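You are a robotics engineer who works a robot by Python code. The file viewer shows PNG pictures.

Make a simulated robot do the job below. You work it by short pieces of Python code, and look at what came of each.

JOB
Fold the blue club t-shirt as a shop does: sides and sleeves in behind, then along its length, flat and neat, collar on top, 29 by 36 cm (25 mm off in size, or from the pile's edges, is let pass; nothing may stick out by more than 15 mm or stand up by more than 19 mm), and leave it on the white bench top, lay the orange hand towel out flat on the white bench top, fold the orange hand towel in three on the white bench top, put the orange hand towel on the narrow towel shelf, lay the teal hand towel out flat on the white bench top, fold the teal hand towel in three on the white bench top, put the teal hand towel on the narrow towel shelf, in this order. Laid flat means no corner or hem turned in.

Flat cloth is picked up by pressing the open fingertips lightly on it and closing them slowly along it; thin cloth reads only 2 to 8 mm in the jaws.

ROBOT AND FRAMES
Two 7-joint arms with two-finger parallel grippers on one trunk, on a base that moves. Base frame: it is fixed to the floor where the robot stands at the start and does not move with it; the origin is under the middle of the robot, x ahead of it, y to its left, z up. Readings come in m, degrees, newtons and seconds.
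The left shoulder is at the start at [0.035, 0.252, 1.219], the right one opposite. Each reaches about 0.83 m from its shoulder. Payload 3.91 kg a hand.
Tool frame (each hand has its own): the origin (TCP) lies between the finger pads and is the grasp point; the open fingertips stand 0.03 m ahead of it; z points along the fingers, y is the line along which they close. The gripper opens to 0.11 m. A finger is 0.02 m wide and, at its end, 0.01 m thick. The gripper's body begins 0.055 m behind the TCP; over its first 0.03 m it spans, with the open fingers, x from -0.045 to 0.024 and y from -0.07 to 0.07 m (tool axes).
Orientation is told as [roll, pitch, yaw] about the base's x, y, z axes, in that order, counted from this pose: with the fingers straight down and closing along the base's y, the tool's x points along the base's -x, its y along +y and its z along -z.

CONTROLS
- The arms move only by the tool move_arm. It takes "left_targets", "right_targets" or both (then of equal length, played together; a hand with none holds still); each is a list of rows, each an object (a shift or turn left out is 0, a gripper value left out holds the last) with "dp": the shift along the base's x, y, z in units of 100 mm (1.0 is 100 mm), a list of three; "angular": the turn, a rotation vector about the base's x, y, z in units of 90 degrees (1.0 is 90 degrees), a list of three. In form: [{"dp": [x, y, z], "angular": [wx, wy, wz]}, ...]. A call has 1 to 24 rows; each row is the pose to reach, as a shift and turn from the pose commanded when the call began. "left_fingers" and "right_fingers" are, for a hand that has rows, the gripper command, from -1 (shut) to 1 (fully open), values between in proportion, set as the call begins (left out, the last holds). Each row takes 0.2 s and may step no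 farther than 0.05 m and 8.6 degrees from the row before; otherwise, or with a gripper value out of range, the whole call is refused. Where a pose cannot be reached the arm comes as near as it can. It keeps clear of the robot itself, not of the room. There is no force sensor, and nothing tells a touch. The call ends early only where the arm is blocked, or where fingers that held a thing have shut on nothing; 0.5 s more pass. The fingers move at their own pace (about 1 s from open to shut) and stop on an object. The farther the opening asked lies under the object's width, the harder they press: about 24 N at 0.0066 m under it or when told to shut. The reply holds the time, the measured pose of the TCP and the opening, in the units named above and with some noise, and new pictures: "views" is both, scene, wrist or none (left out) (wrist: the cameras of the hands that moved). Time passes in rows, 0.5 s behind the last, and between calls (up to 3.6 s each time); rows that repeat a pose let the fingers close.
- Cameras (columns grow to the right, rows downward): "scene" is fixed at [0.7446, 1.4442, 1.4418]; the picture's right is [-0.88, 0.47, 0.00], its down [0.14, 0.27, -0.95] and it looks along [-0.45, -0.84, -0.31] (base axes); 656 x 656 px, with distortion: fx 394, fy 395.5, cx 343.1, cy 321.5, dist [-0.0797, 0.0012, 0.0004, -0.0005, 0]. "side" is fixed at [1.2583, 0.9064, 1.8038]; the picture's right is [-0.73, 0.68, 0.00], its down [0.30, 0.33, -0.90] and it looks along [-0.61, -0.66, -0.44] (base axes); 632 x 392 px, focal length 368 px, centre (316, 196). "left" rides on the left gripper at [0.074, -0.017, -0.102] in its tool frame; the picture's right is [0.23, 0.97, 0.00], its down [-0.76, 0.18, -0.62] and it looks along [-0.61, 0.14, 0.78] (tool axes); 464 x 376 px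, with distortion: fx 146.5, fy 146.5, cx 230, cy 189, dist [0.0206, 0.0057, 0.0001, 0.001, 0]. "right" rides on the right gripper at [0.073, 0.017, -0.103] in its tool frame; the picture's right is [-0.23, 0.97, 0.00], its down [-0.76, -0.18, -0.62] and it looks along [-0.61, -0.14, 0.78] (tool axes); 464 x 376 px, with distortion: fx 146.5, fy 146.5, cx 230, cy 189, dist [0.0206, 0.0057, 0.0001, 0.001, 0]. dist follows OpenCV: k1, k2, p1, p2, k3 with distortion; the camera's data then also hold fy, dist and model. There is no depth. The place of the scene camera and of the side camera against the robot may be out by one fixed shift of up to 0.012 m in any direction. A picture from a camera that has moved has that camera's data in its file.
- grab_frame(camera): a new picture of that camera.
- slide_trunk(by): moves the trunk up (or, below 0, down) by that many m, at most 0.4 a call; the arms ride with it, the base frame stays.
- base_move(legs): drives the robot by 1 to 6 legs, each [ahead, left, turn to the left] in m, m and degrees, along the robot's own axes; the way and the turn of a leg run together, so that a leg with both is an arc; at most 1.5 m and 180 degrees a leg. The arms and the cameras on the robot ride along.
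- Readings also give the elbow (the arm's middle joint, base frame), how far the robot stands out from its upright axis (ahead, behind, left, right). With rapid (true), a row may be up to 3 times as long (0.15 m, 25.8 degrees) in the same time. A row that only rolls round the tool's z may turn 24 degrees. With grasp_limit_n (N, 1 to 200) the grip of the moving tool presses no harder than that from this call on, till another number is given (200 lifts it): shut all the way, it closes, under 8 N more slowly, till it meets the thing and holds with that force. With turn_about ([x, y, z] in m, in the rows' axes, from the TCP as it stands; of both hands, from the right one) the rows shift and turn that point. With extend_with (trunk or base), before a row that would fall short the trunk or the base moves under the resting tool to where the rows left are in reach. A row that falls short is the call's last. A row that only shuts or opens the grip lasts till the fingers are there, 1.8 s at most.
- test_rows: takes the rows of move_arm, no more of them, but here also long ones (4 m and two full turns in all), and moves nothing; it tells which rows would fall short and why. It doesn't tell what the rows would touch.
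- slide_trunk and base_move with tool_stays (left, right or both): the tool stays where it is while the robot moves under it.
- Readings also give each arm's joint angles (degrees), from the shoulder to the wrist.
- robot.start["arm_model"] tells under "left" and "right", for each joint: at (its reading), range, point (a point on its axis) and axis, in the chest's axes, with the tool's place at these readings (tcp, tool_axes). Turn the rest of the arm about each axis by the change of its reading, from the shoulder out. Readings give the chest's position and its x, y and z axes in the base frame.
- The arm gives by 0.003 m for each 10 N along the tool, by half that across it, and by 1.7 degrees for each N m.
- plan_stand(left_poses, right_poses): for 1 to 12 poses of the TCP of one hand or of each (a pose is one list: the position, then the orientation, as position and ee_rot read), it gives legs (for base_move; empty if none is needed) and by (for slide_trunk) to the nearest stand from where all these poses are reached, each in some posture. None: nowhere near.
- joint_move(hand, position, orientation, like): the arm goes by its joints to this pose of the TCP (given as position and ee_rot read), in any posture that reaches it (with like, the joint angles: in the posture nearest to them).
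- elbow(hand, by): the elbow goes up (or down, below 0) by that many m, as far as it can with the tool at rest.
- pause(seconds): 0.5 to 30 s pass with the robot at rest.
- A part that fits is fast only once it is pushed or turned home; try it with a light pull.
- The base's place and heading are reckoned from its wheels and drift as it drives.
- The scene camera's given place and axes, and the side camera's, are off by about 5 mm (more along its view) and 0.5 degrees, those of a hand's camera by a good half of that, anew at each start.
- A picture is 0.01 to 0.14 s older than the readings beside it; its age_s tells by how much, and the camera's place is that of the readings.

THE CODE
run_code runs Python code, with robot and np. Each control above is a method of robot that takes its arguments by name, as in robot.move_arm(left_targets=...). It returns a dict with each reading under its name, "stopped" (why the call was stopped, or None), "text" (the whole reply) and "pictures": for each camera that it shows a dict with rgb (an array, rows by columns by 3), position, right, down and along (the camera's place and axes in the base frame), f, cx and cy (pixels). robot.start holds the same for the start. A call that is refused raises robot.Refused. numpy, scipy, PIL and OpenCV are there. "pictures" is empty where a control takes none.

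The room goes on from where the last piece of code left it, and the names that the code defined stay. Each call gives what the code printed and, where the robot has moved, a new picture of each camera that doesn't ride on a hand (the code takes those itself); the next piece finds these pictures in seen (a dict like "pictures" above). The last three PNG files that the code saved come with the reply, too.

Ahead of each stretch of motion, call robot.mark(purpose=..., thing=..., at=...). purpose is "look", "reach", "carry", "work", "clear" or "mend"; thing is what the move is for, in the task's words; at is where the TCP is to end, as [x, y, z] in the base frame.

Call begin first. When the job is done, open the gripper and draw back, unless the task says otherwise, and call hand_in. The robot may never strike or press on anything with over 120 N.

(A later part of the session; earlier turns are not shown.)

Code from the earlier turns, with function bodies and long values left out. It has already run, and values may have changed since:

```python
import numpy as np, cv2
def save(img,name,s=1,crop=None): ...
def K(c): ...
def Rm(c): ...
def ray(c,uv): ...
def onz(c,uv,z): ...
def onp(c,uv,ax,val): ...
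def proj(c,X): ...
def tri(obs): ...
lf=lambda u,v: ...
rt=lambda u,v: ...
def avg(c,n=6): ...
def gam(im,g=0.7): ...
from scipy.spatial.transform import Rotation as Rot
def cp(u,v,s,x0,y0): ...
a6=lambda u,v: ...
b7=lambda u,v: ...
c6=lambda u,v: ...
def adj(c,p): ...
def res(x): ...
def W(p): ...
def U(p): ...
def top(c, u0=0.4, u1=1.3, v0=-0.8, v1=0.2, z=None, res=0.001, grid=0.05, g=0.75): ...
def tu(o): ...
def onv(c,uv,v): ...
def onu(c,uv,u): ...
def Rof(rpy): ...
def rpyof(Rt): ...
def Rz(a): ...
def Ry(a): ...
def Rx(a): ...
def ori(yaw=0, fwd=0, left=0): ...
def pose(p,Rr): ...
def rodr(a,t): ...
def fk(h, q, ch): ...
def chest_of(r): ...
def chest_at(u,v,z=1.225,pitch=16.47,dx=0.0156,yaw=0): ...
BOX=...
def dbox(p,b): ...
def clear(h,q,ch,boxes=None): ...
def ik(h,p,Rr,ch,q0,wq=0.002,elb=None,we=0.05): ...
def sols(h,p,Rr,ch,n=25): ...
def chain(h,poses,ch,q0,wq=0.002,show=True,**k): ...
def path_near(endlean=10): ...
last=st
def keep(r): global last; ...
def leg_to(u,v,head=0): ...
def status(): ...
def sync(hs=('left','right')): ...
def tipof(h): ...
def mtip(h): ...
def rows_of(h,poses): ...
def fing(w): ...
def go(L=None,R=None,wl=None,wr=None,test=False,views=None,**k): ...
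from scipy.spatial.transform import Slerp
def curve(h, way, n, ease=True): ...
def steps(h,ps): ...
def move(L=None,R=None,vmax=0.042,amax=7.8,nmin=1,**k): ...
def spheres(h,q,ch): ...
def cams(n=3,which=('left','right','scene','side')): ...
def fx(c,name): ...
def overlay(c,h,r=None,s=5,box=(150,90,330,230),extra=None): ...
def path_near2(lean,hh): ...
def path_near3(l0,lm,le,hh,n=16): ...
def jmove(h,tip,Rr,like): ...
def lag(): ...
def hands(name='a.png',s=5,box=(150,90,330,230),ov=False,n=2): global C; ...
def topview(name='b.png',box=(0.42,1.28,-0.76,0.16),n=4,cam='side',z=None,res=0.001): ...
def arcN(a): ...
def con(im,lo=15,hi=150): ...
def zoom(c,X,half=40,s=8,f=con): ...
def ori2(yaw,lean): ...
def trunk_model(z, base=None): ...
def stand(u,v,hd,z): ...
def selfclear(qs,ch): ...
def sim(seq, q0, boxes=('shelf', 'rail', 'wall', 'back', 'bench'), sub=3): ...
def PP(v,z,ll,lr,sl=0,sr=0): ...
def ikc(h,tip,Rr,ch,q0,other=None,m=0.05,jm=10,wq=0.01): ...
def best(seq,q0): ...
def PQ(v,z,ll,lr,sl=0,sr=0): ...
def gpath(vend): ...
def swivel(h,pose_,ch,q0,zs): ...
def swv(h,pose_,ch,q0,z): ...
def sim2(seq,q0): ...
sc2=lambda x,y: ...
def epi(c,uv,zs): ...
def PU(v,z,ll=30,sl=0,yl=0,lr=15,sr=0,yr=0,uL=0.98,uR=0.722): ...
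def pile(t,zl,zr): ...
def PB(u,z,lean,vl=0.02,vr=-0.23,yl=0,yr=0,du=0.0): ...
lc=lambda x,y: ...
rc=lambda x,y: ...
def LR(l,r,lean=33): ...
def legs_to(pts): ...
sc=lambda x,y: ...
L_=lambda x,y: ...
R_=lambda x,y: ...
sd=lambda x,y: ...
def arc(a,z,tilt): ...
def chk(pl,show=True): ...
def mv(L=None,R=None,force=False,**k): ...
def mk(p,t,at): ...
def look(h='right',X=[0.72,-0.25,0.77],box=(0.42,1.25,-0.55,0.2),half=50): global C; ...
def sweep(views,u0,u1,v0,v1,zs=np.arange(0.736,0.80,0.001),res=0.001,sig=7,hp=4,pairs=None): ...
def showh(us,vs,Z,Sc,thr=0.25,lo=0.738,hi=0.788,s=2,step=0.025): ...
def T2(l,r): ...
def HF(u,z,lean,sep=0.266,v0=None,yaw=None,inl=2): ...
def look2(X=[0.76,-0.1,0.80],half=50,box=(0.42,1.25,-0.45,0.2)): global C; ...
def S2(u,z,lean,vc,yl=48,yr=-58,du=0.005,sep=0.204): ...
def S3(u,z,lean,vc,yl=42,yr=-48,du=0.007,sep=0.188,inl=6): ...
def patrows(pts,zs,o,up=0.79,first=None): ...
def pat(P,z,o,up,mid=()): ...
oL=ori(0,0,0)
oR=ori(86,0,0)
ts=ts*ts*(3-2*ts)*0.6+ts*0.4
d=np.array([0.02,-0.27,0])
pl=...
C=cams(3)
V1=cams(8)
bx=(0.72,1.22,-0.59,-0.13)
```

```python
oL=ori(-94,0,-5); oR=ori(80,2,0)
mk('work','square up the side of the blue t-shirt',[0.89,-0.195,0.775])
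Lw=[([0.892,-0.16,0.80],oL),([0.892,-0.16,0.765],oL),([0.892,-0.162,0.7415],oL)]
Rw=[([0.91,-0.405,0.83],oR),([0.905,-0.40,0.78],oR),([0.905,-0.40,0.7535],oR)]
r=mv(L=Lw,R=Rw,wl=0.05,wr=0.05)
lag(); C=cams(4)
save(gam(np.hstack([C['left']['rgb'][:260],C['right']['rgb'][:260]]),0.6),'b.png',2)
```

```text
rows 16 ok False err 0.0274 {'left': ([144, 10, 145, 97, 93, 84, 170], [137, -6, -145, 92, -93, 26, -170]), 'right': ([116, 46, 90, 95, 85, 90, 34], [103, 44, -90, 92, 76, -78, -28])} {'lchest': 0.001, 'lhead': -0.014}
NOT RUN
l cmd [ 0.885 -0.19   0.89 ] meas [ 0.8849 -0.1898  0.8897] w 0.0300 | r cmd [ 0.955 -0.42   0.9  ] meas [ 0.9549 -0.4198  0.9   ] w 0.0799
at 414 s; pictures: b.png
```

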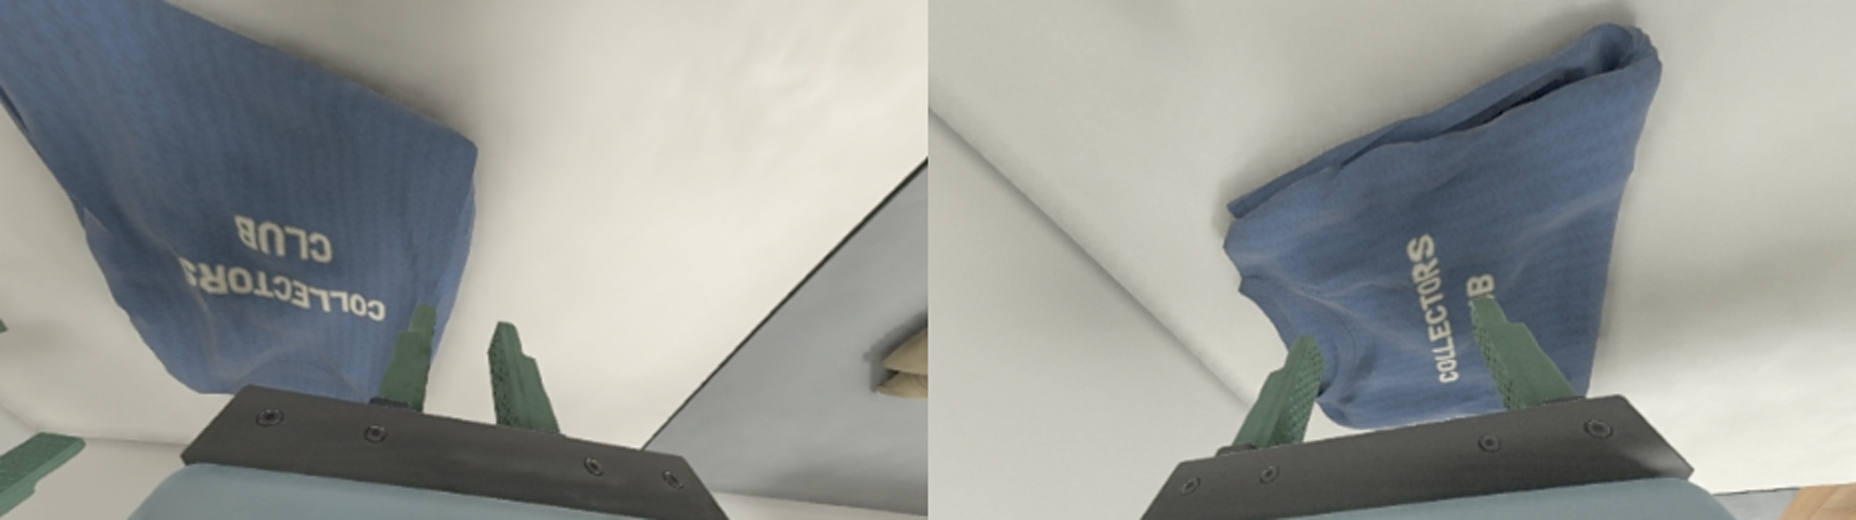

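```python
oL=ori(86,0,-3); oR=ori(80,2,0)
Lw=[([0.892,-0.16,0.80],oL),([0.892,-0.16,0.765],oL),([0.892,-0.162,0.741],oL)]
Rw=[([0.91,-0.41,0.83],oR),([0.905,-0.41,0.78],oR),([0.905,-0.41,0.7535],oR)]
r=mv(L=Lw,R=Rw,wl=0.05,wr=0.05)
lag(); C=cams(4)
save(gam(np.hstack([C['left']['rgb'][:260],C['right']['rgb'][:260]]),0.6),'b.png',2)
chk({'left':[([0.892,v,0.741],oL) for v in(-0.175,-0.19,-0.2)]})
```

```text
rows 16 ok True err 0.0 {'left': ([124, 7, 106, 75, 90, 84, 112], [111, 5, -106, 69, -90, 69, -31]), 'right': ([116, 47, 90, 95, 85, 90, 34], [103, 45, -90, 92, 77, -77, -29])} {'rwall': 0.048, 'lchest': 0.037, 'lhead': 0.035}
l cmd [ 0.892 -0.162  0.741] meas [ 0.8923 -0.1619  0.741 ] w 0.0500 | r cmd [ 0.905  -0.41    0.7535] meas [ 0.9053 -0.41    0.7539] w 0.0500
rows 3 ok True err 0.0 {'left': ([112, 2, 107, 67, 89, 69, 31], [111, -2, -107, 63, -88, 69, -31])} {'lchest': 0.041}
at 418 s; pictures: scene, side, b.png
```

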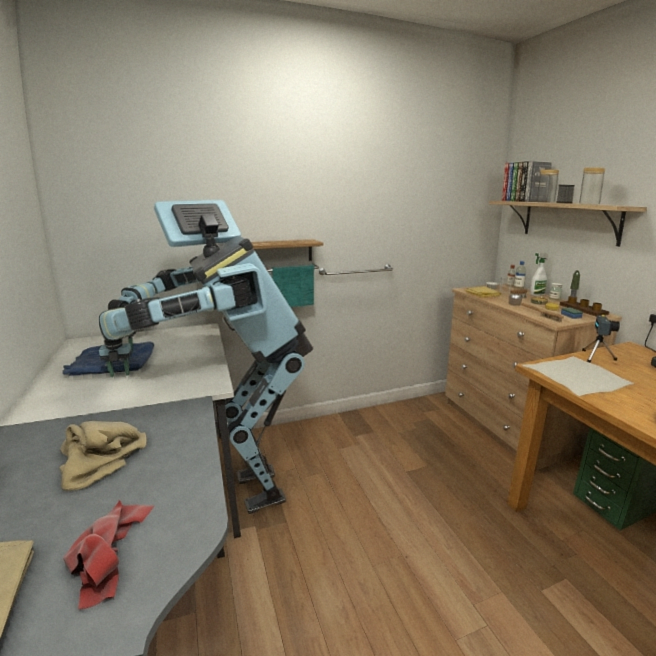

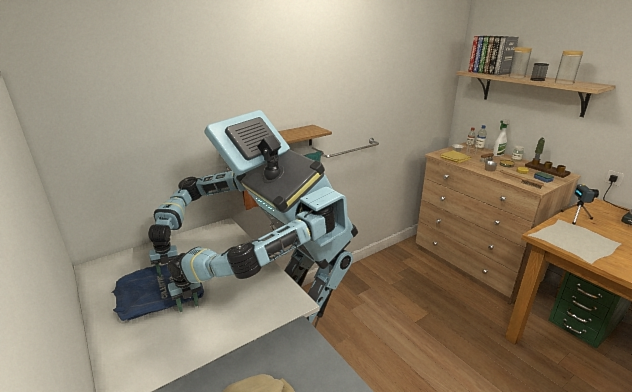

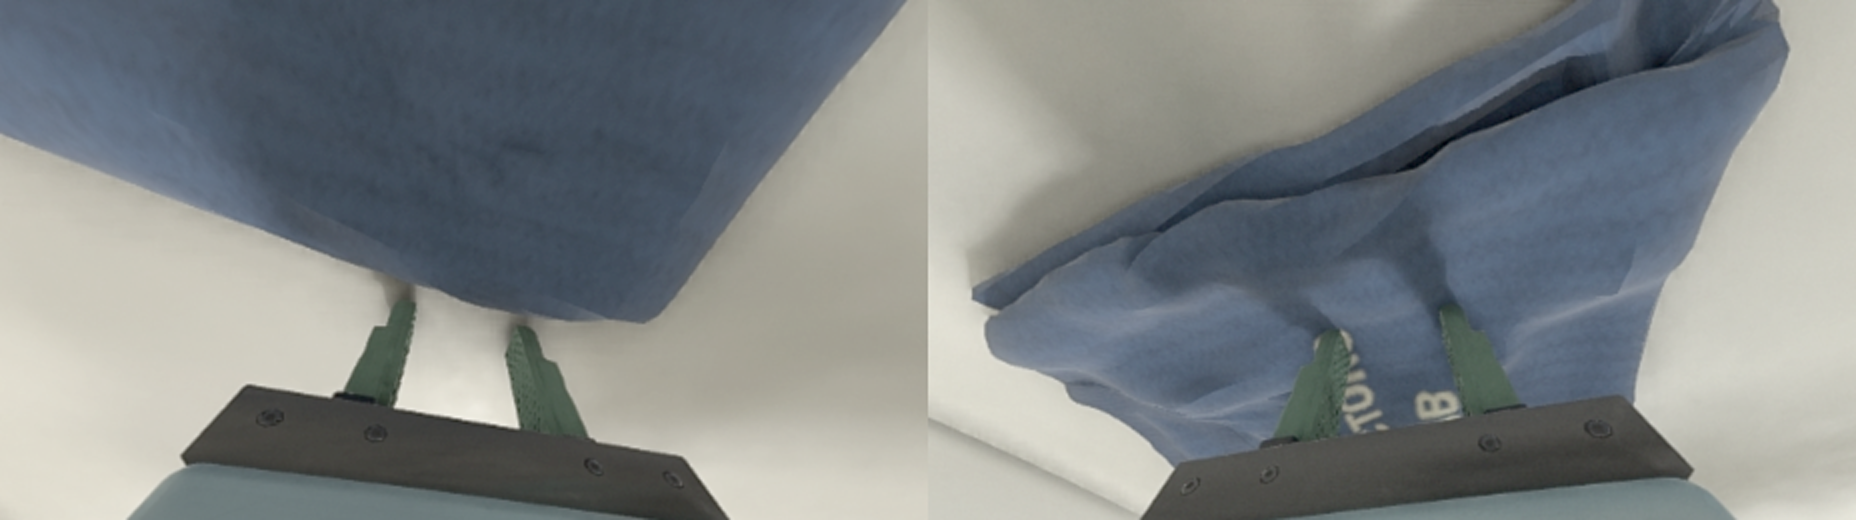

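```python
r=go(L=[([u,v,z],oL) for u,v,z in((0.886,-0.172,0.741),(0.884,-0.182,0.741),(0.883,-0.191,0.741),(0.883,-0.198,0.741),(0.883,-0.198,0.741),(0.883,-0.185,0.742),(0.883,-0.168,0.75))])
mk('clear','blue t-shirt',[0.90,-0.30,0.92])
r=mv(L=[([0.883,-0.16,0.81],oL),([0.885,-0.18,0.89],ori(-5,2,0))],R=[([0.905,-0.41,0.795],oR),([0.95,-0.42,0.90],ori(80,4,0))],wl=0.03)
lag(); V2=cams(8); status()
save(np.hstack([top(V2['left'],*bx,z=0.755),top(V2['right'],*bx,z=0.755)]),'a.png',1.6)
save(np.hstack([zoom(V2['side'],[0.96,-0.36,0.76],60,7),zoom(V2['scene'],[0.96,-0.36,0.76],60,7)]),'b.png')
a=sweep([V2['left'],V2['right']],0.76,1.16,-0.53,-0.15,zs=np.arange(0.74,0.795,0.001))
save(showh(*a,hi=0.798,s=3),'c.png')
```

```text
rows 16 ok True err 0.0 {'left': ([125, 8, 105, 78, 88, 83, 116], [125, 4, -98, 76, -85, 83, -116]), 'right': ([117, 47, 91, 96, 85, 91, 35], [117, 44, -85, 87, 85, -91, -35])} {'rwall': 0.047, 'lchest': 0.04, 'lhead': 0.039}
l cmd [ 0.885 -0.18   0.89 ] meas [ 0.8854 -0.1797  0.8901] w 0.0300 | r cmd [ 0.95 -0.42  0.9 ] meas [ 0.9505 -0.4199  0.8998] w 0.0500
t 424.0 base [ 0.3468 -0.1709] 2.8 chest [ 0.3996 -0.169   1.1197] pitch 29.0
left tip [ 0.8854 -0.1797  0.8901] rpy [ 0.2 -1.7 -5.1] w 0.03 [ 124.    4.  -98.   76.  -84.   84. -117.] elb [0.74 0.09 1.14] ('back', 0.311)
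right tip [ 0.9505 -0.4199  0.8998] rpy [-3.9 -0.6 80.1] w 0.05 [116.  44. -84.  87.  85. -91. -35.] elb [ 0.7  -0.62  1.1 ] ('shelf', 0.052)
crop 97 222 7
crop 50 295 7
at 424 s; pictures: scene, side, a.png, b.png, c.png
```

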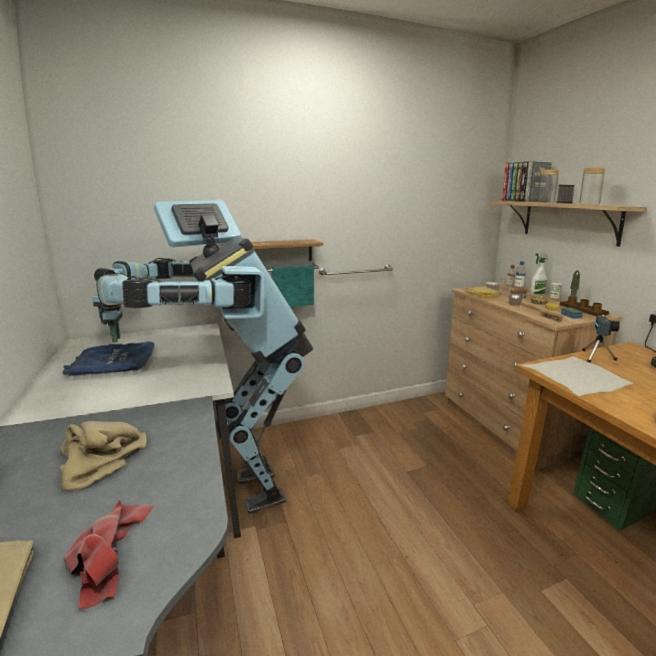

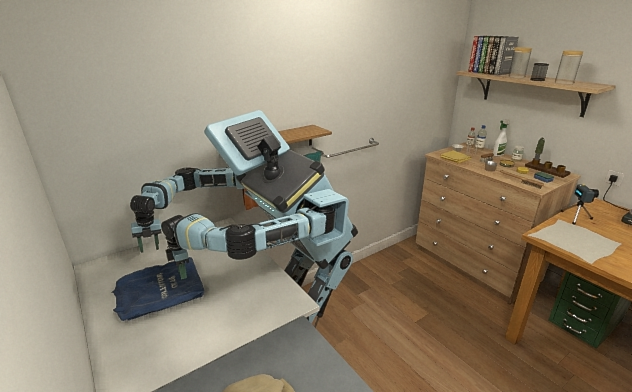

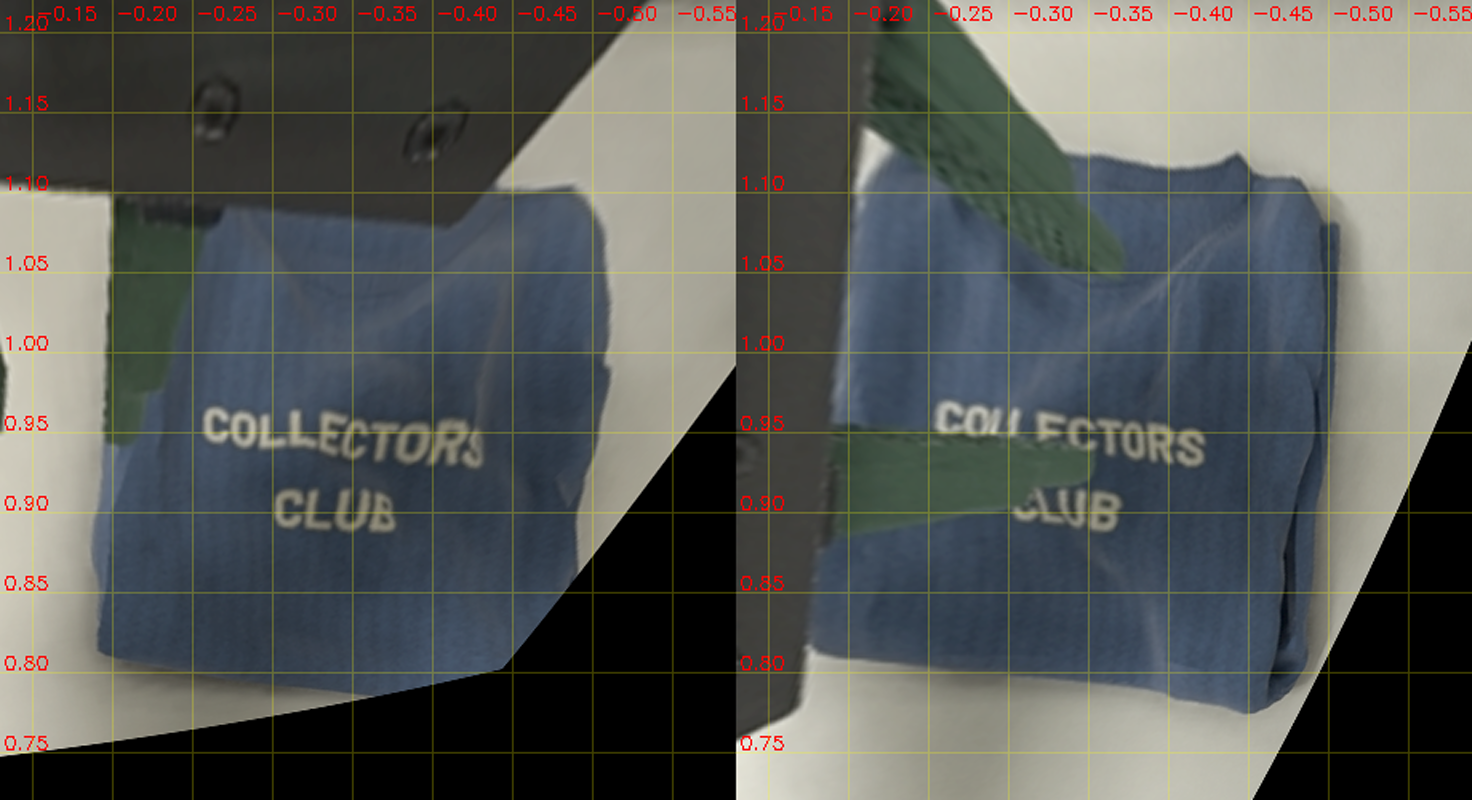

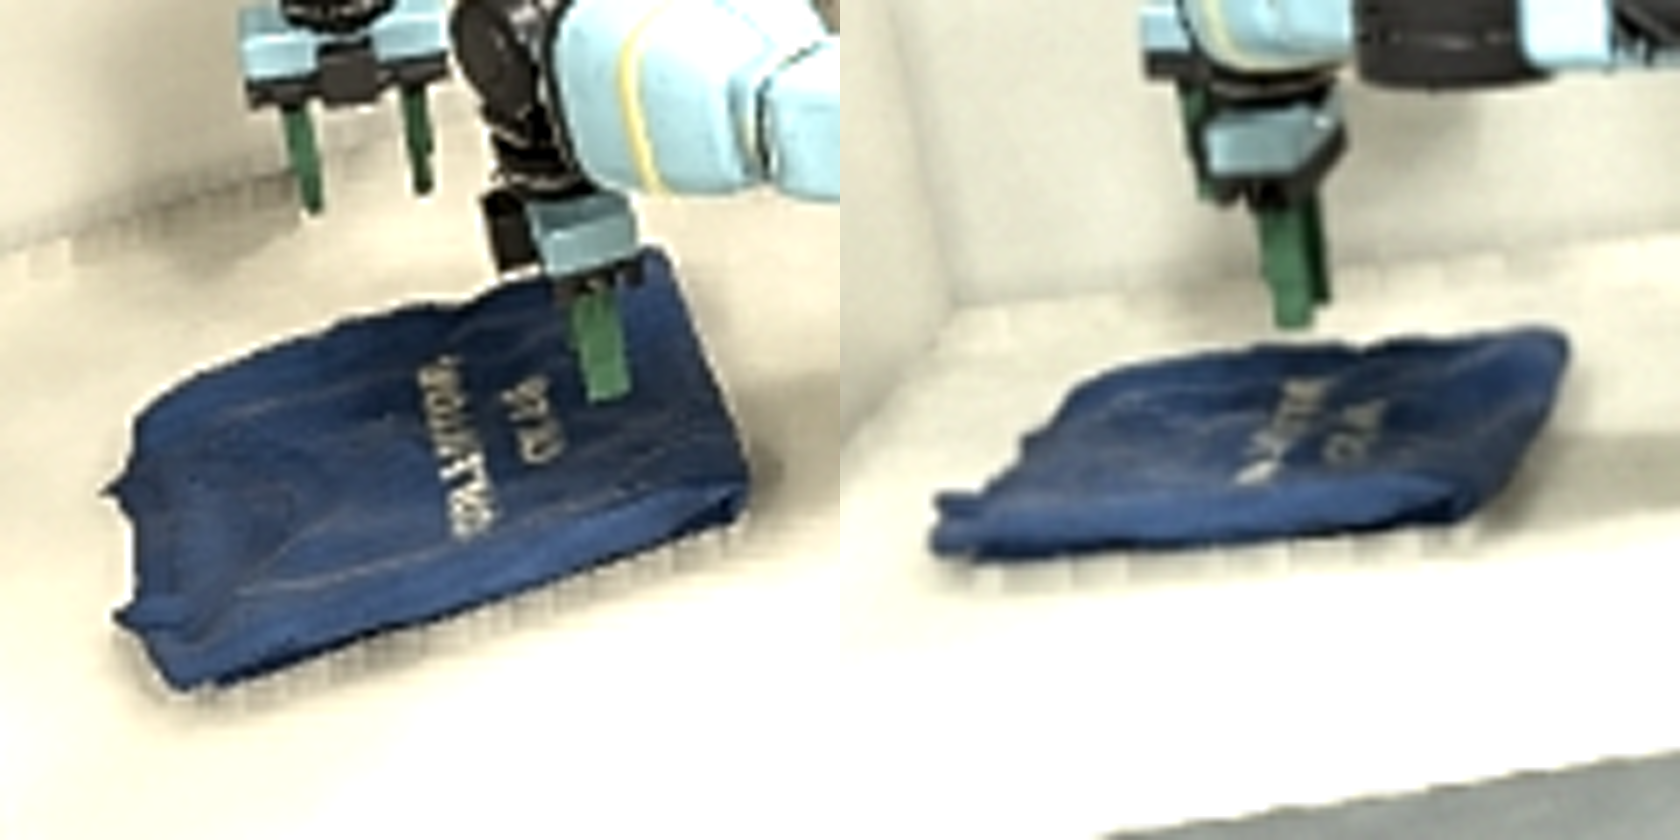

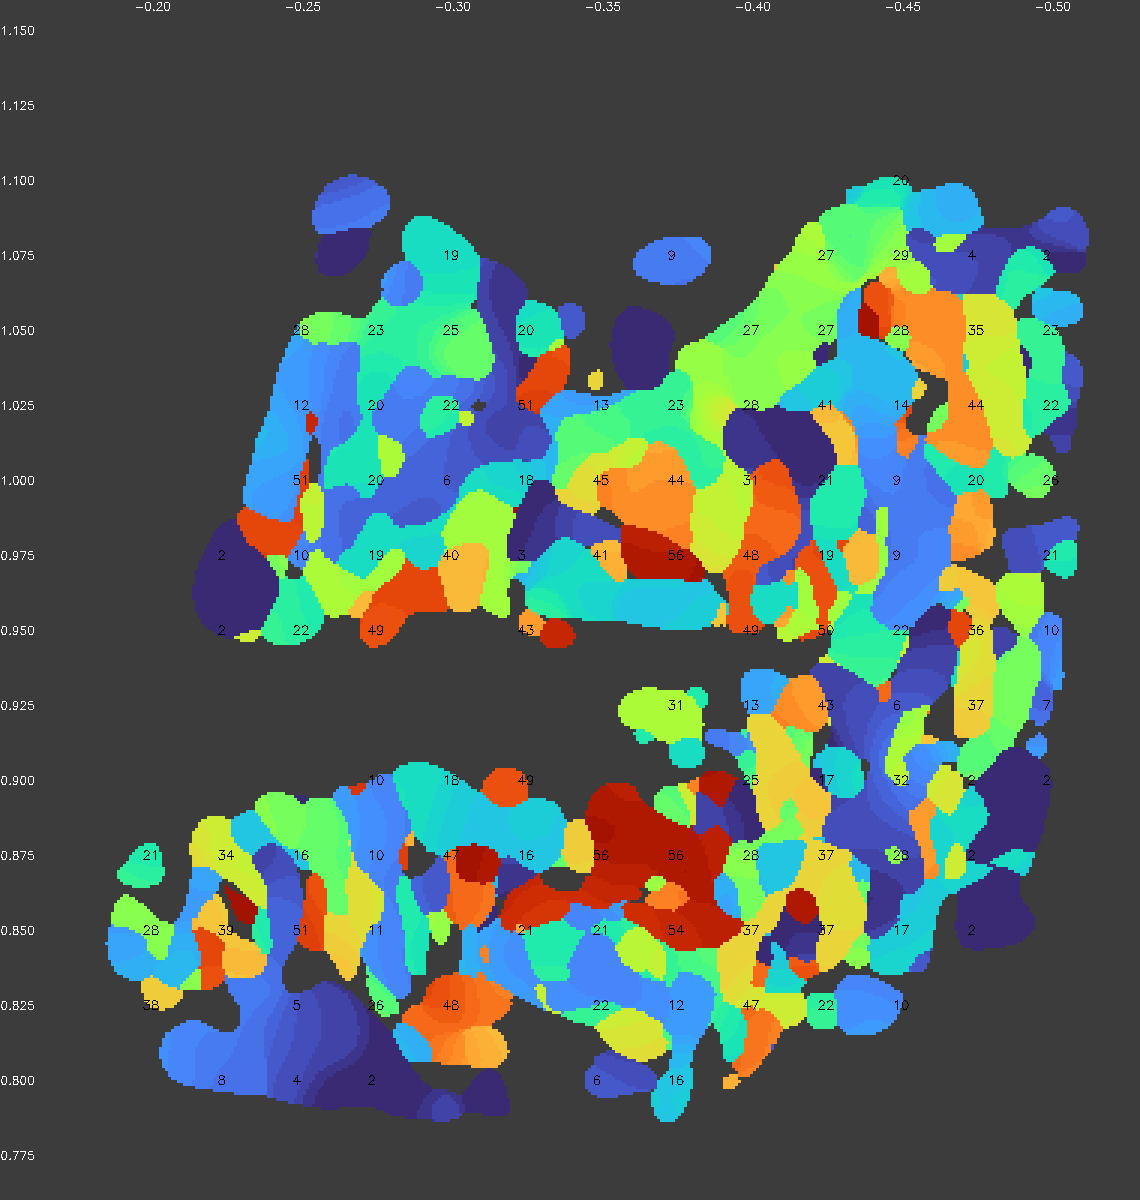

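```python
r=mv(L=[([0.86,-0.15,0.895],ori(-5,2,0))],R=[([0.89,-0.345,0.905],ori(-6,4,0))],wr=0.03)
lag(); V3=cams(10); status()
save(np.hstack([top(V3['left'],*bx,z=0.755),top(V3['right'],*bx,z=0.755)]),'a.png',1.6)
a=sweep([V2['left'],V3['left'],V3['right']],0.76,1.16,-0.53,-0.15,zs=np.arange(0.74,0.795,0.001),sig=8)
save(showh(*a,hi=0.798,s=3),'c.png')
```

```text
rows 14 ok True err 0.0 {'left': ([126, 11, 98, 87, 85, 83, 116], [126, 11, -98, 87, -85, 83, -112]), 'right': ([116, 44, 84, 101, 85, 94, 68], [115, 41, -82, 101, 84, -94, 68])} {'lchest': 0.041, 'lhead': 0.041, 'arms': 0.04}
l cmd [ 0.86  -0.15   0.895] meas [ 0.8602 -0.1501  0.894 ] w 0.0300 | r cmd [ 0.89  -0.345  0.905] meas [ 0.8907 -0.3455  0.9046] w 0.0300
t 427.2 base [ 0.3467 -0.1709] 2.8 chest [ 0.3999 -0.169   1.1189] pitch 29.1
left tip [ 0.8602 -0.1501  0.894 ] rpy [ 0.2 -1.7 -4.9] w 0.03 [ 126.   11.  -99.   87.  -84.   83. -112.] elb [0.73 0.13 1.15] ('back', 0.336)
right tip [ 0.8907 -0.3455  0.9046] rpy [ 0.5 -4.1 -5.9] w 0.03 [116.  41. -83. 101.  85. -93.  68.] elb [ 0.71 -0.6   1.1 ] ('shelf', 0.055)
at 427 s; pictures: scene, side, a.png, c.png
```

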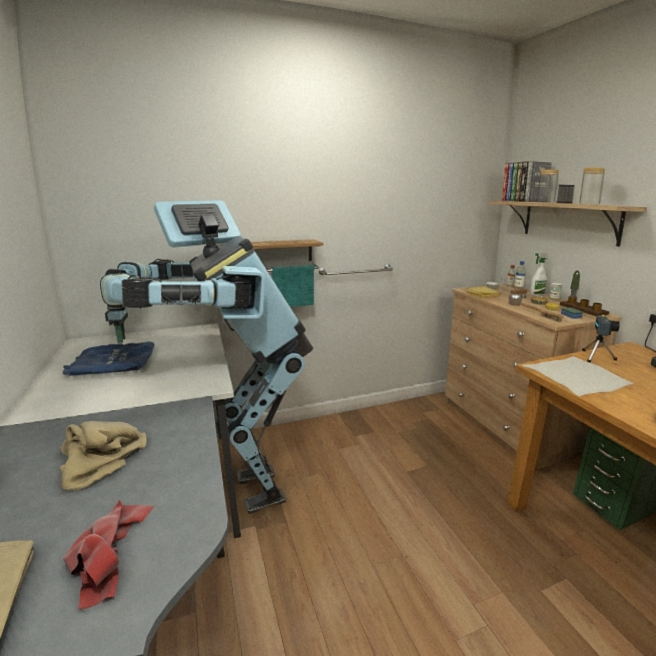

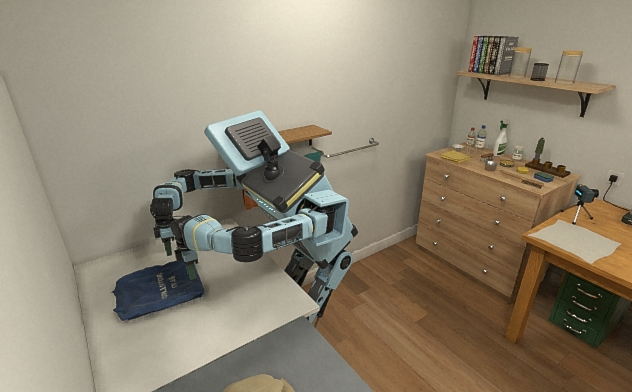

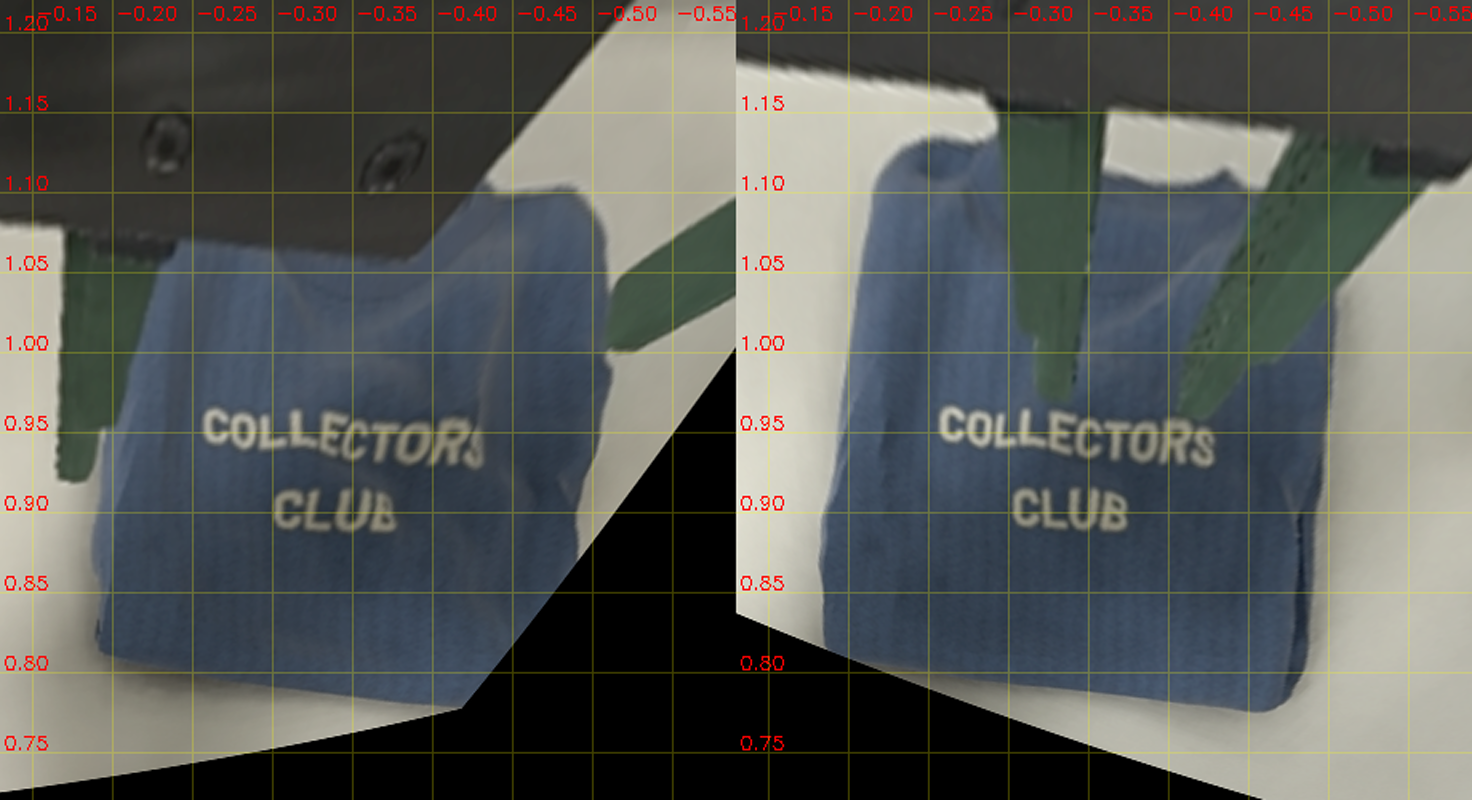

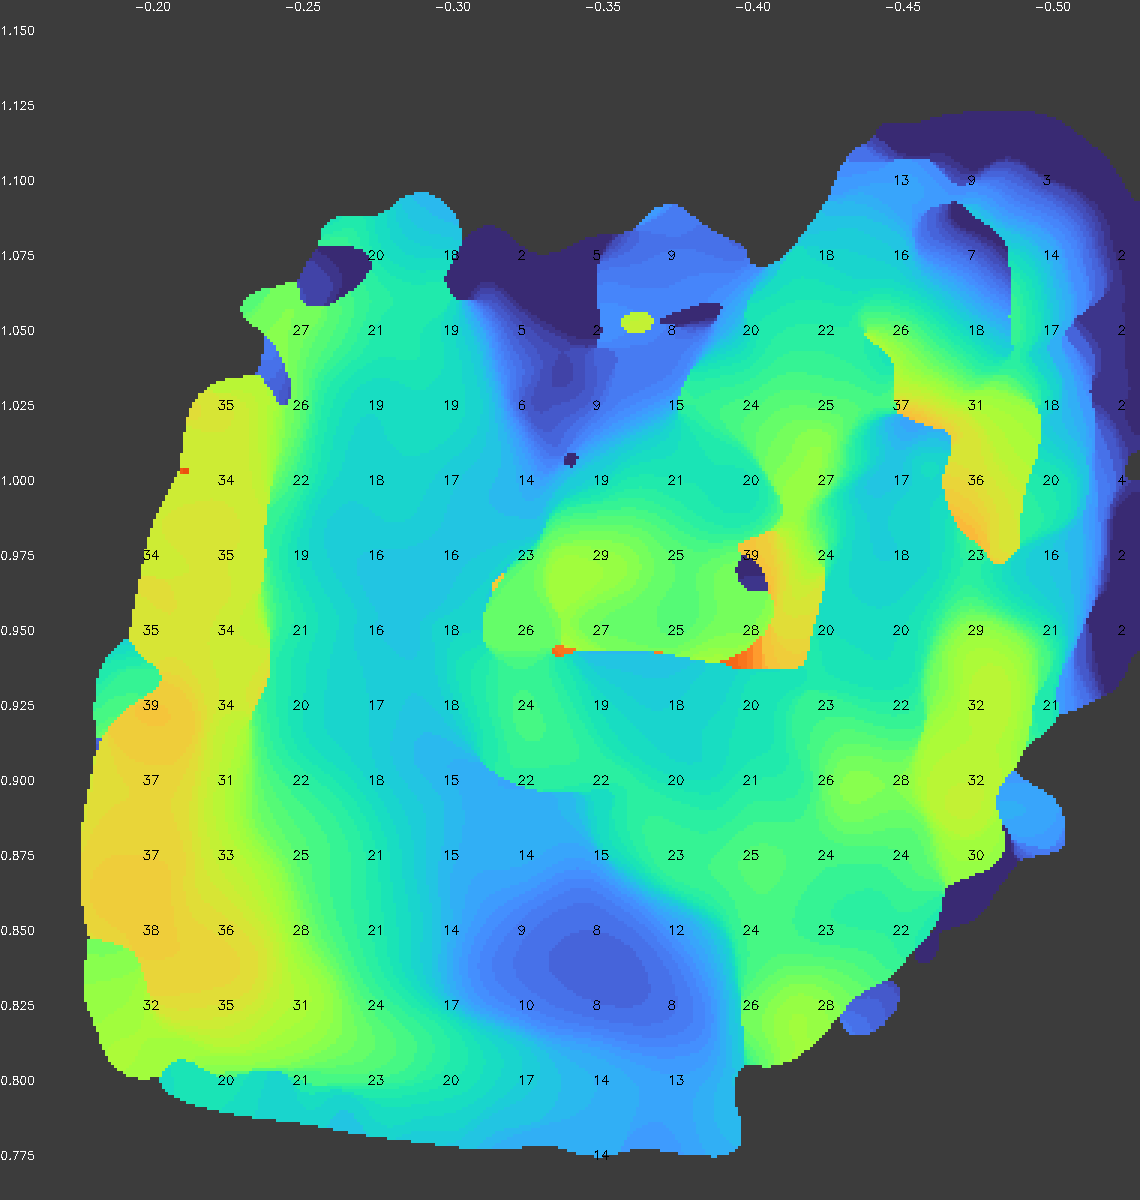

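```python
print(BOX)
ch=chest_of(last); qr=np.array(last['right_joint angles'],float)
for name,p in (('push',([0.845,-0.515,0.744],ori(86,0,20))),('push0',([0.845,-0.515,0.744],ori(0,15,20))),('pat',([0.80,-0.44,0.755],ori(-6,4,0)))):
    q=qr.copy()
    cur=(tipof('right'),ori(-6,4,0))
    for t in np.linspace(0,1,9)[1:]:
        Rr=Slerp([0,1],Rot.from_matrix([cur[1],p[1]]))(t).as_matrix(); tip=cur[0]*(1-t)+np.array(p[0])*t
        q,e,ea,eb=ik('right',tip-0.03*Rr[:,2],Rr,ch,q)
    print(name,q.round(),eb.round(2),clear('right',q,ch,('shelf','rail','wall','back')))
    for z in(1.0,0.96,0.92,0.89,0.86):
        q=swv('right',p,ch,q,z); print('  ',z,q.round(),fk('right',q,ch)[2][3].round(2),clear('right',q,ch,('shelf','rail','wall','back')))
```

```text
{'shelf': ([-0.135, -0.76, 1.172], [0.46, -0.548, 1.203]), 'rail': ([-0.12, -0.76, 0.82], [0.45, -0.61, 1.07]), 'wall': ([-2, -1.5, 0], [2, -0.75, 3]), 'back': ([1.25, -2, 0], [2, 2, 3]), 'bench': ([0.456, -0.75, 0.7], [1.25, 0.135, 0.736])}
push [ 94.  69. -85.  95.  98. -63. -63.] [ 0.58 -0.71  1.05] {'shelf': 0.032, 'rail': 0.011, 'wall': -0.035, 'back': 0.323}
   1.0 [ 71.  65. -54.  95.  89. -74. -62.] [ 0.56 -0.71  1.  ] {'shelf': 0.05, 'rail': 0.002, 'wall': -0.028, 'back': 0.323}
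   0.96 [ 58.  59. -35.  95.  82. -83. -63.] [ 0.55 -0.69  0.96] {'shelf': 0.058, 'rail': 0.0, 'wall': -0.014, 'back': 0.323}
   0.92 [ 51.  51. -20.  95.  74. -92. -65.] [ 0.55 -0.67  0.92] {'shelf': 0.058, 'rail': 0.005, 'wall': 0.009, 'back': 0.323}
   0.89 [ 48.  44. -10.  95.  67. -99. -68.] [ 0.55 -0.64  0.89] {'shelf': 0.058, 'rail': 0.014, 'wall': 0.035, 'back': 0.323}
   0.86 [  47.   35.   -1.   95.   58. -108.  -72.] [ 0.55 -0.61  0.86] {'shelf': 0.058, 'rail': 0.026, 'wall': 0.071, 'back': 0.323}
push0 [ 91.  76. -87. 107.  85. -46.  33.] [ 0.54 -0.73  1.06] {'shelf': 0.024, 'rail': -0.013, 'wall': -0.053, 'back': 0.387}
   1.0 [ 53.  71. -40. 107.  78. -58.  31.] [ 0.52 -0.72  1.  ] {'shelf': 0.047, 'rail': -0.027, 'wall': -0.045, 'back': 0.387}
   0.96 [ 42.  64. -23. 107.  73. -67.  29.] [ 0.5  -0.71  0.96] {'shelf': 0.056, 'rail': -0.03, 'wall': -0.031, 'back': 0.387}
   0.92 [ 37.  55. -12. 107.  68. -76.  25.] [ 0.5  -0.69  0.92] {'shelf': 0.058, 'rail': -0.027, 'wall': -0.009, 'back': 0.387}
   0.89 [ 35.  48.  -5. 107.  64. -83.  22.] [ 0.49 -0.66  0.89] {'shelf': 0.058, 'rail': -0.029, 'wall': 0.014, 'back': 0.387}
   0.86 [ 35.  40.   2. 107.  58. -90.  18.] [ 0.49 -0.63  0.86] {'shelf': 0.058, 'rail': -0.028, 'wall': 0.045, 'back': 0.387}
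pat [100.  61. -92. 118.  69. -76.  68.] [ 0.62 -0.69  1.05] {'shelf': 0.041, 'rail': 0.036, 'wall': -0.011, 'back': 0.405}
   1.0 [ 81.  60. -69. 118.  65. -85.  64.] [ 0.6  -0.69  1.  ] {'shelf': 0.053, 'rail': 0.027, 'wall': -0.008, 'back': 0.405}
   0.96 [ 68.  56. -53. 118.  60. -93.  60.] [ 0.59 -0.68  0.96] {'shelf': 0.058, 'rail': 0.022, 'wall': 0.003, 'back': 0.405}
   0.92 [  58.   50.  -39.  118.   55. -101.   56.] [ 0.57 -0.66  0.92] {'shelf': 0.058, 'rail': 0.021, 'wall': 0.022, 'back': 0.405}
   0.89 [  52.   44.  -30.  118.   50. -107.   51.] [ 0.56 -0.64  0.89] {'shelf': 0.058, 'rail': 0.024, 'wall': 0.043, 'back': 0.405}
   0.86 [  48.   37.  -22.  118.   43. -113.   45.] [ 0.55 -0.61  0.86] {'shelf': 0.058, 'rail': 0.027, 'wall': 0.072, 'back': 0.405}
at 427 s; pictures: none, as the robot has not moved
```

```python
status()
oL=ori(-5,0,0); oR=ori(86,0,0)
mk('work','flatten and square up the blue t-shirt',[0.92,-0.17,0.78])
r=mv(L=[([0.88,-0.205,0.80],oL),([0.88,-0.208,0.77],oL),([0.88,-0.208,0.7492],oL)],R=[([0.985,-0.465,0.81],oR),([0.99,-0.47,0.775],oR),([0.99,-0.47,0.753],oR)],wl=0.013,wr=0.05)
if r:
    ts=np.linspace(0,1,9)[1:]; ts=ts*ts*(3-2*ts)*0.6+ts*0.4
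    d=np.array([0.0,0.17,0])
    pl={'left':[(np.array([0.88,-0.208,0.7492])+d*t,oL) for t in ts],'right':[(np.array([0.99,-0.47,0.753])+d*t,oR) for t in ts]}
    if chk(pl): r=go(pl['left'],pl['right'])
lag(); C=cams(4)
save(np.hstack([zoom(C['side'],[0.96,-0.19,0.76],70,6),zoom(C['scene'],[0.96,-0.19,0.76],70,6)]),'b.png')
save(top(C['side'],0.72,1.22,-0.42,0.04,z=0.755),'a.png',1.6)
```

```text
t 427.2 base [ 0.3467 -0.1709] 2.8 chest [ 0.3999 -0.169   1.1189] pitch 29.1
left tip [ 0.8602 -0.1501  0.894 ] rpy [ 0.2 -1.7 -4.9] w 0.03 [ 126.   11.  -99.   87.  -84.   83. -112.] elb [0.73 0.13 1.15] ('back', 0.336)
right tip [ 0.8907 -0.3455  0.9046] rpy [ 0.5 -4.1 -5.9] w 0.03 [116.  41. -83. 101.  85. -93.  68.] elb [ 0.71 -0.6   1.1 ] ('shelf', 0.055)
rows 16 ok True err 0.0 {'left': ([126, 10, 106, 86, 90, 82, 119], [112, -4, -106, 64, -90, 73, -119]), 'right': ([116, 44, 89, 100, 86, 93, 62], [105, 37, -89, 62, 83, -78, -58])} {'lchest': 0.035, 'lhead': 0.04, 'arms': 0.042}
rows 8 ok True err 0.0 {'left': ([115, 23, 108, 86, 93, 73, 123], [115, 23, -108, 86, -93, 70, -123]), 'right': ([105, 36, 89, 63, 82, 80, 56], [105, 19, -89, 58, 80, -80, -43])} {'lchest': 0.041}
l cmd [ 0.88   -0.038   0.7492] meas [ 0.8804 -0.0383  0.7494] w 0.0129 | r cmd [ 0.99  -0.3    0.753] meas [ 0.9904 -0.3002  0.7532] w 0.0500
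crop 98 235 6
crop 33 299 6
at 433 s; pictures: scene, side, b.png, a.png
```

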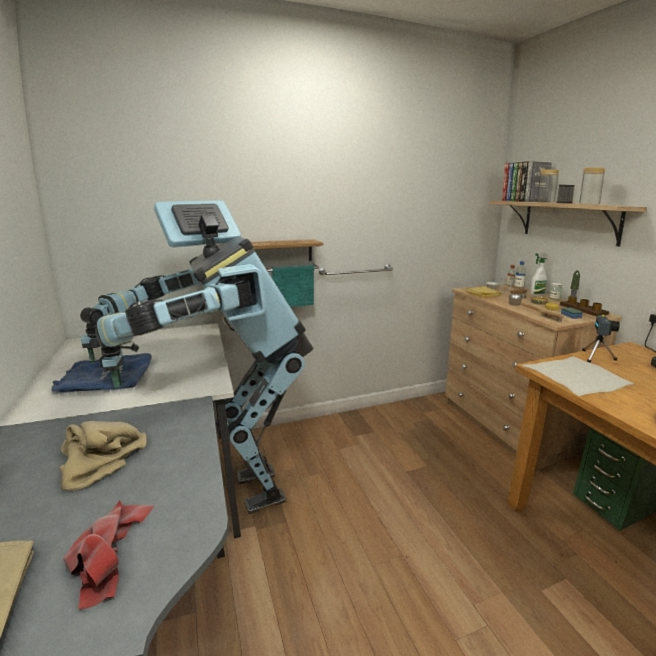

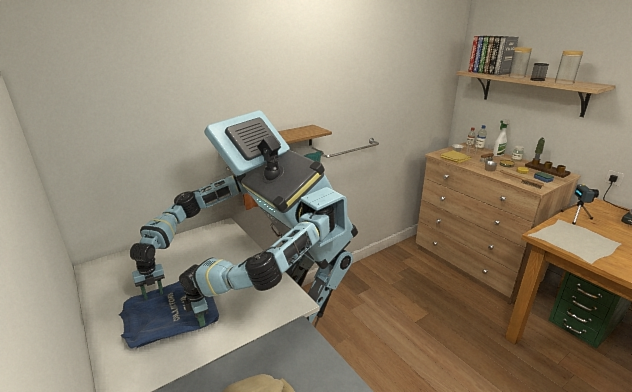

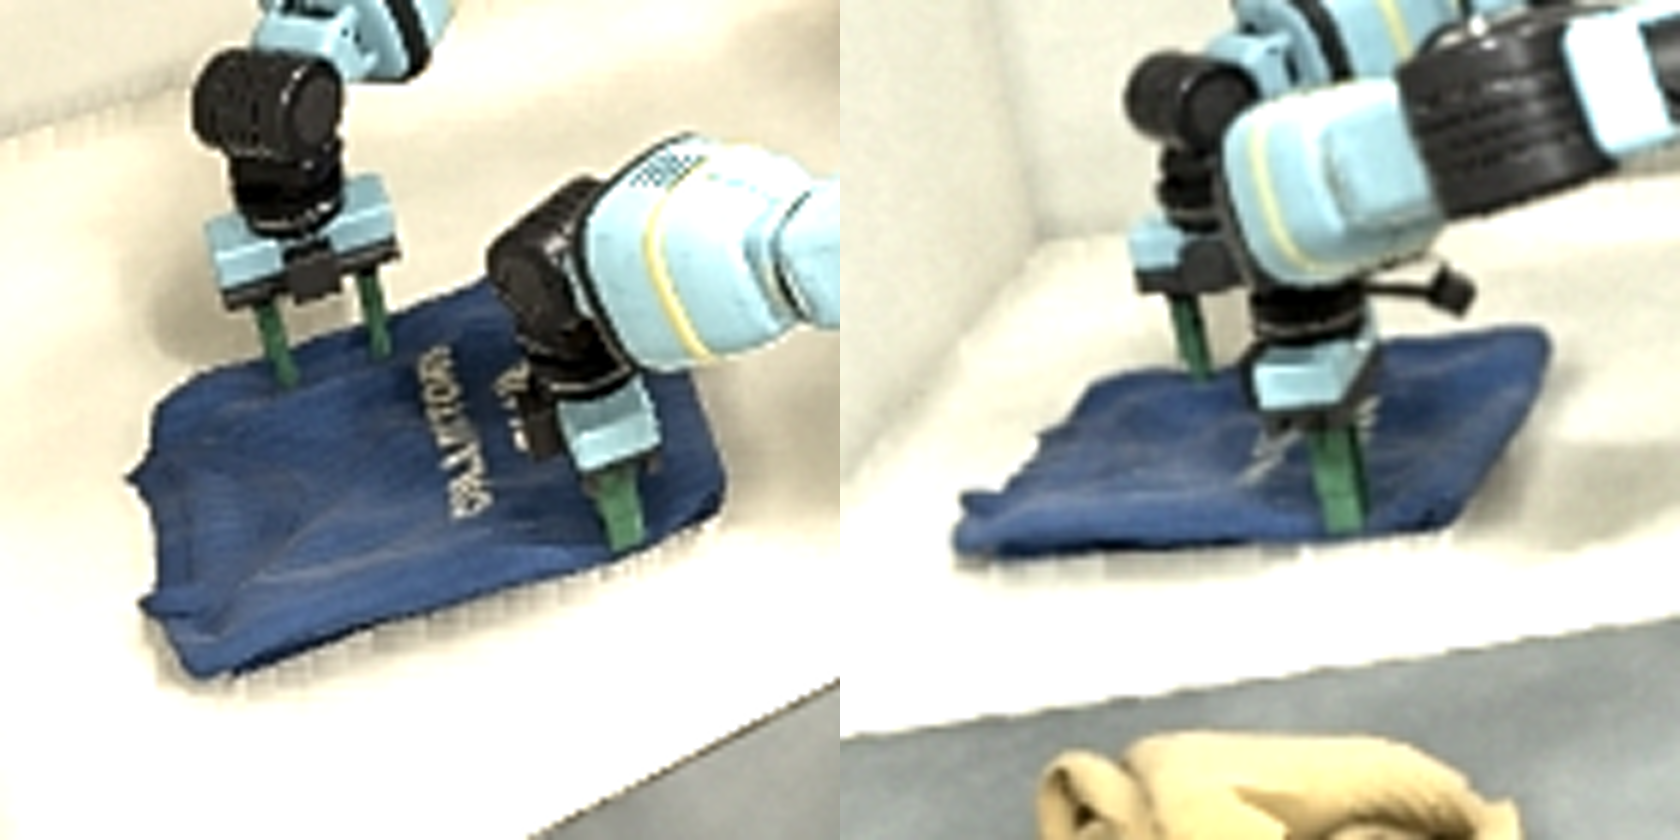

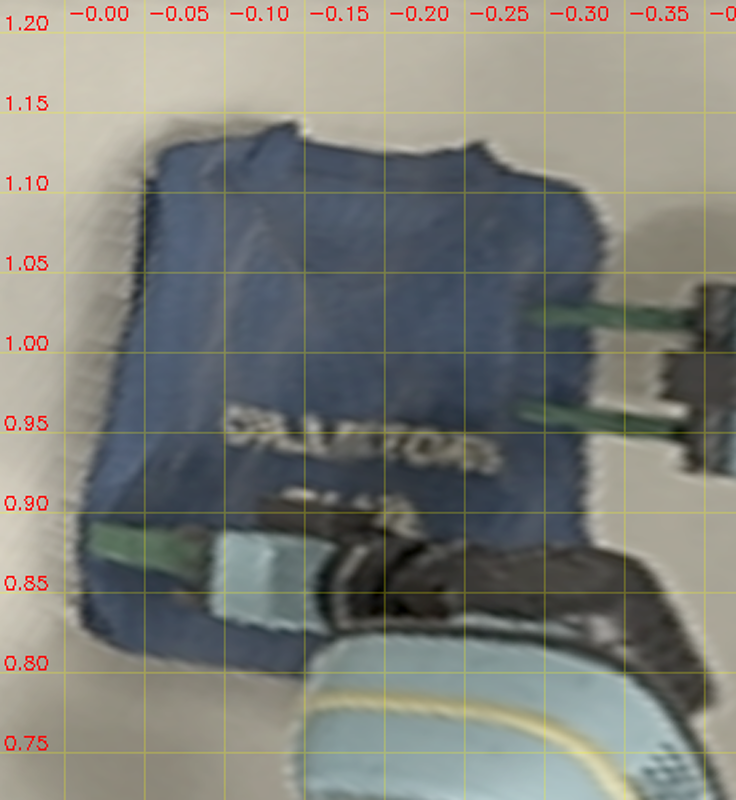

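```python
oL=ori(-5,2,0)
P=[(0.915,-0.040),(0.95,-0.045),(0.985,-0.051),(1.02,-0.056)]
rows=[([0.88,-0.038,0.786],oL),([*P[0],0.792],oL)]+pat(P,0.749,oL,0.792)
pl={'left':rows}
if chk(pl):
    r=go(L=rows)
    r=mv(L=[([0.93,-0.045,0.805],oL),([0.838,-0.042,0.792],oL)])
    r=go(L=pat([(0.838,-0.042)],0.749,oL,0.792))
    mk('reach','right side of the blue t-shirt',[0.85,-0.36,0.80])
    r=mv(L=[([0.86,-0.02,0.885],ori(-5,2,0))],R=[([0.99,-0.30,0.795],oR),([0.90,-0.30,0.87],ori(86,0,6))],wr=0.06)
    lag(); V1=cams(8)
    bx2=(0.72,1.22,-0.42,0.04)
    save(np.hstack([top(V1['left'],*bx2,z=0.755),top(V1['right'],*bx2,z=0.755)]),'a.png',1.6)
    save(np.hstack([zoom(V1['side'],[0.96,-0.19,0.76],70,6),zoom(V1['scene'],[0.96,-0.19,0.76],70,6)]),'b.png')
```

```text
rows 21 ok True err 0.0 {'left': ([118, 25, 107, 90, 93, 77, 159], [113, 0, -102, 32, -85, 77, -155])} {'lchest': 0.038}
rows 6 ok True err 0.0 {'left': ([119, 28, 106, 101, 96, 76, 146], [118, 28, -106, 101, -96, 73, -113])} {}
rows 5 ok True err 0.0 {'left': ([128, 31, 107, 101, 94, 80, 120], [128, 31, -103, 100, -85, 80, -120]), 'right': ([112, 36, 89, 94, 88, 87, 42], [112, 36, -84, 94, 88, -87, -25])} {}
l cmd [ 0.86  -0.02   0.885] meas [ 0.8599 -0.0204  0.8852] w 0.0129 | r cmd [ 0.9  -0.3   0.87] meas [ 0.9004 -0.3006  0.87  ] w 0.0599
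crop 98 235 6
crop 33 299 6
at 443 s; pictures: scene, side, a.png, b.png
```

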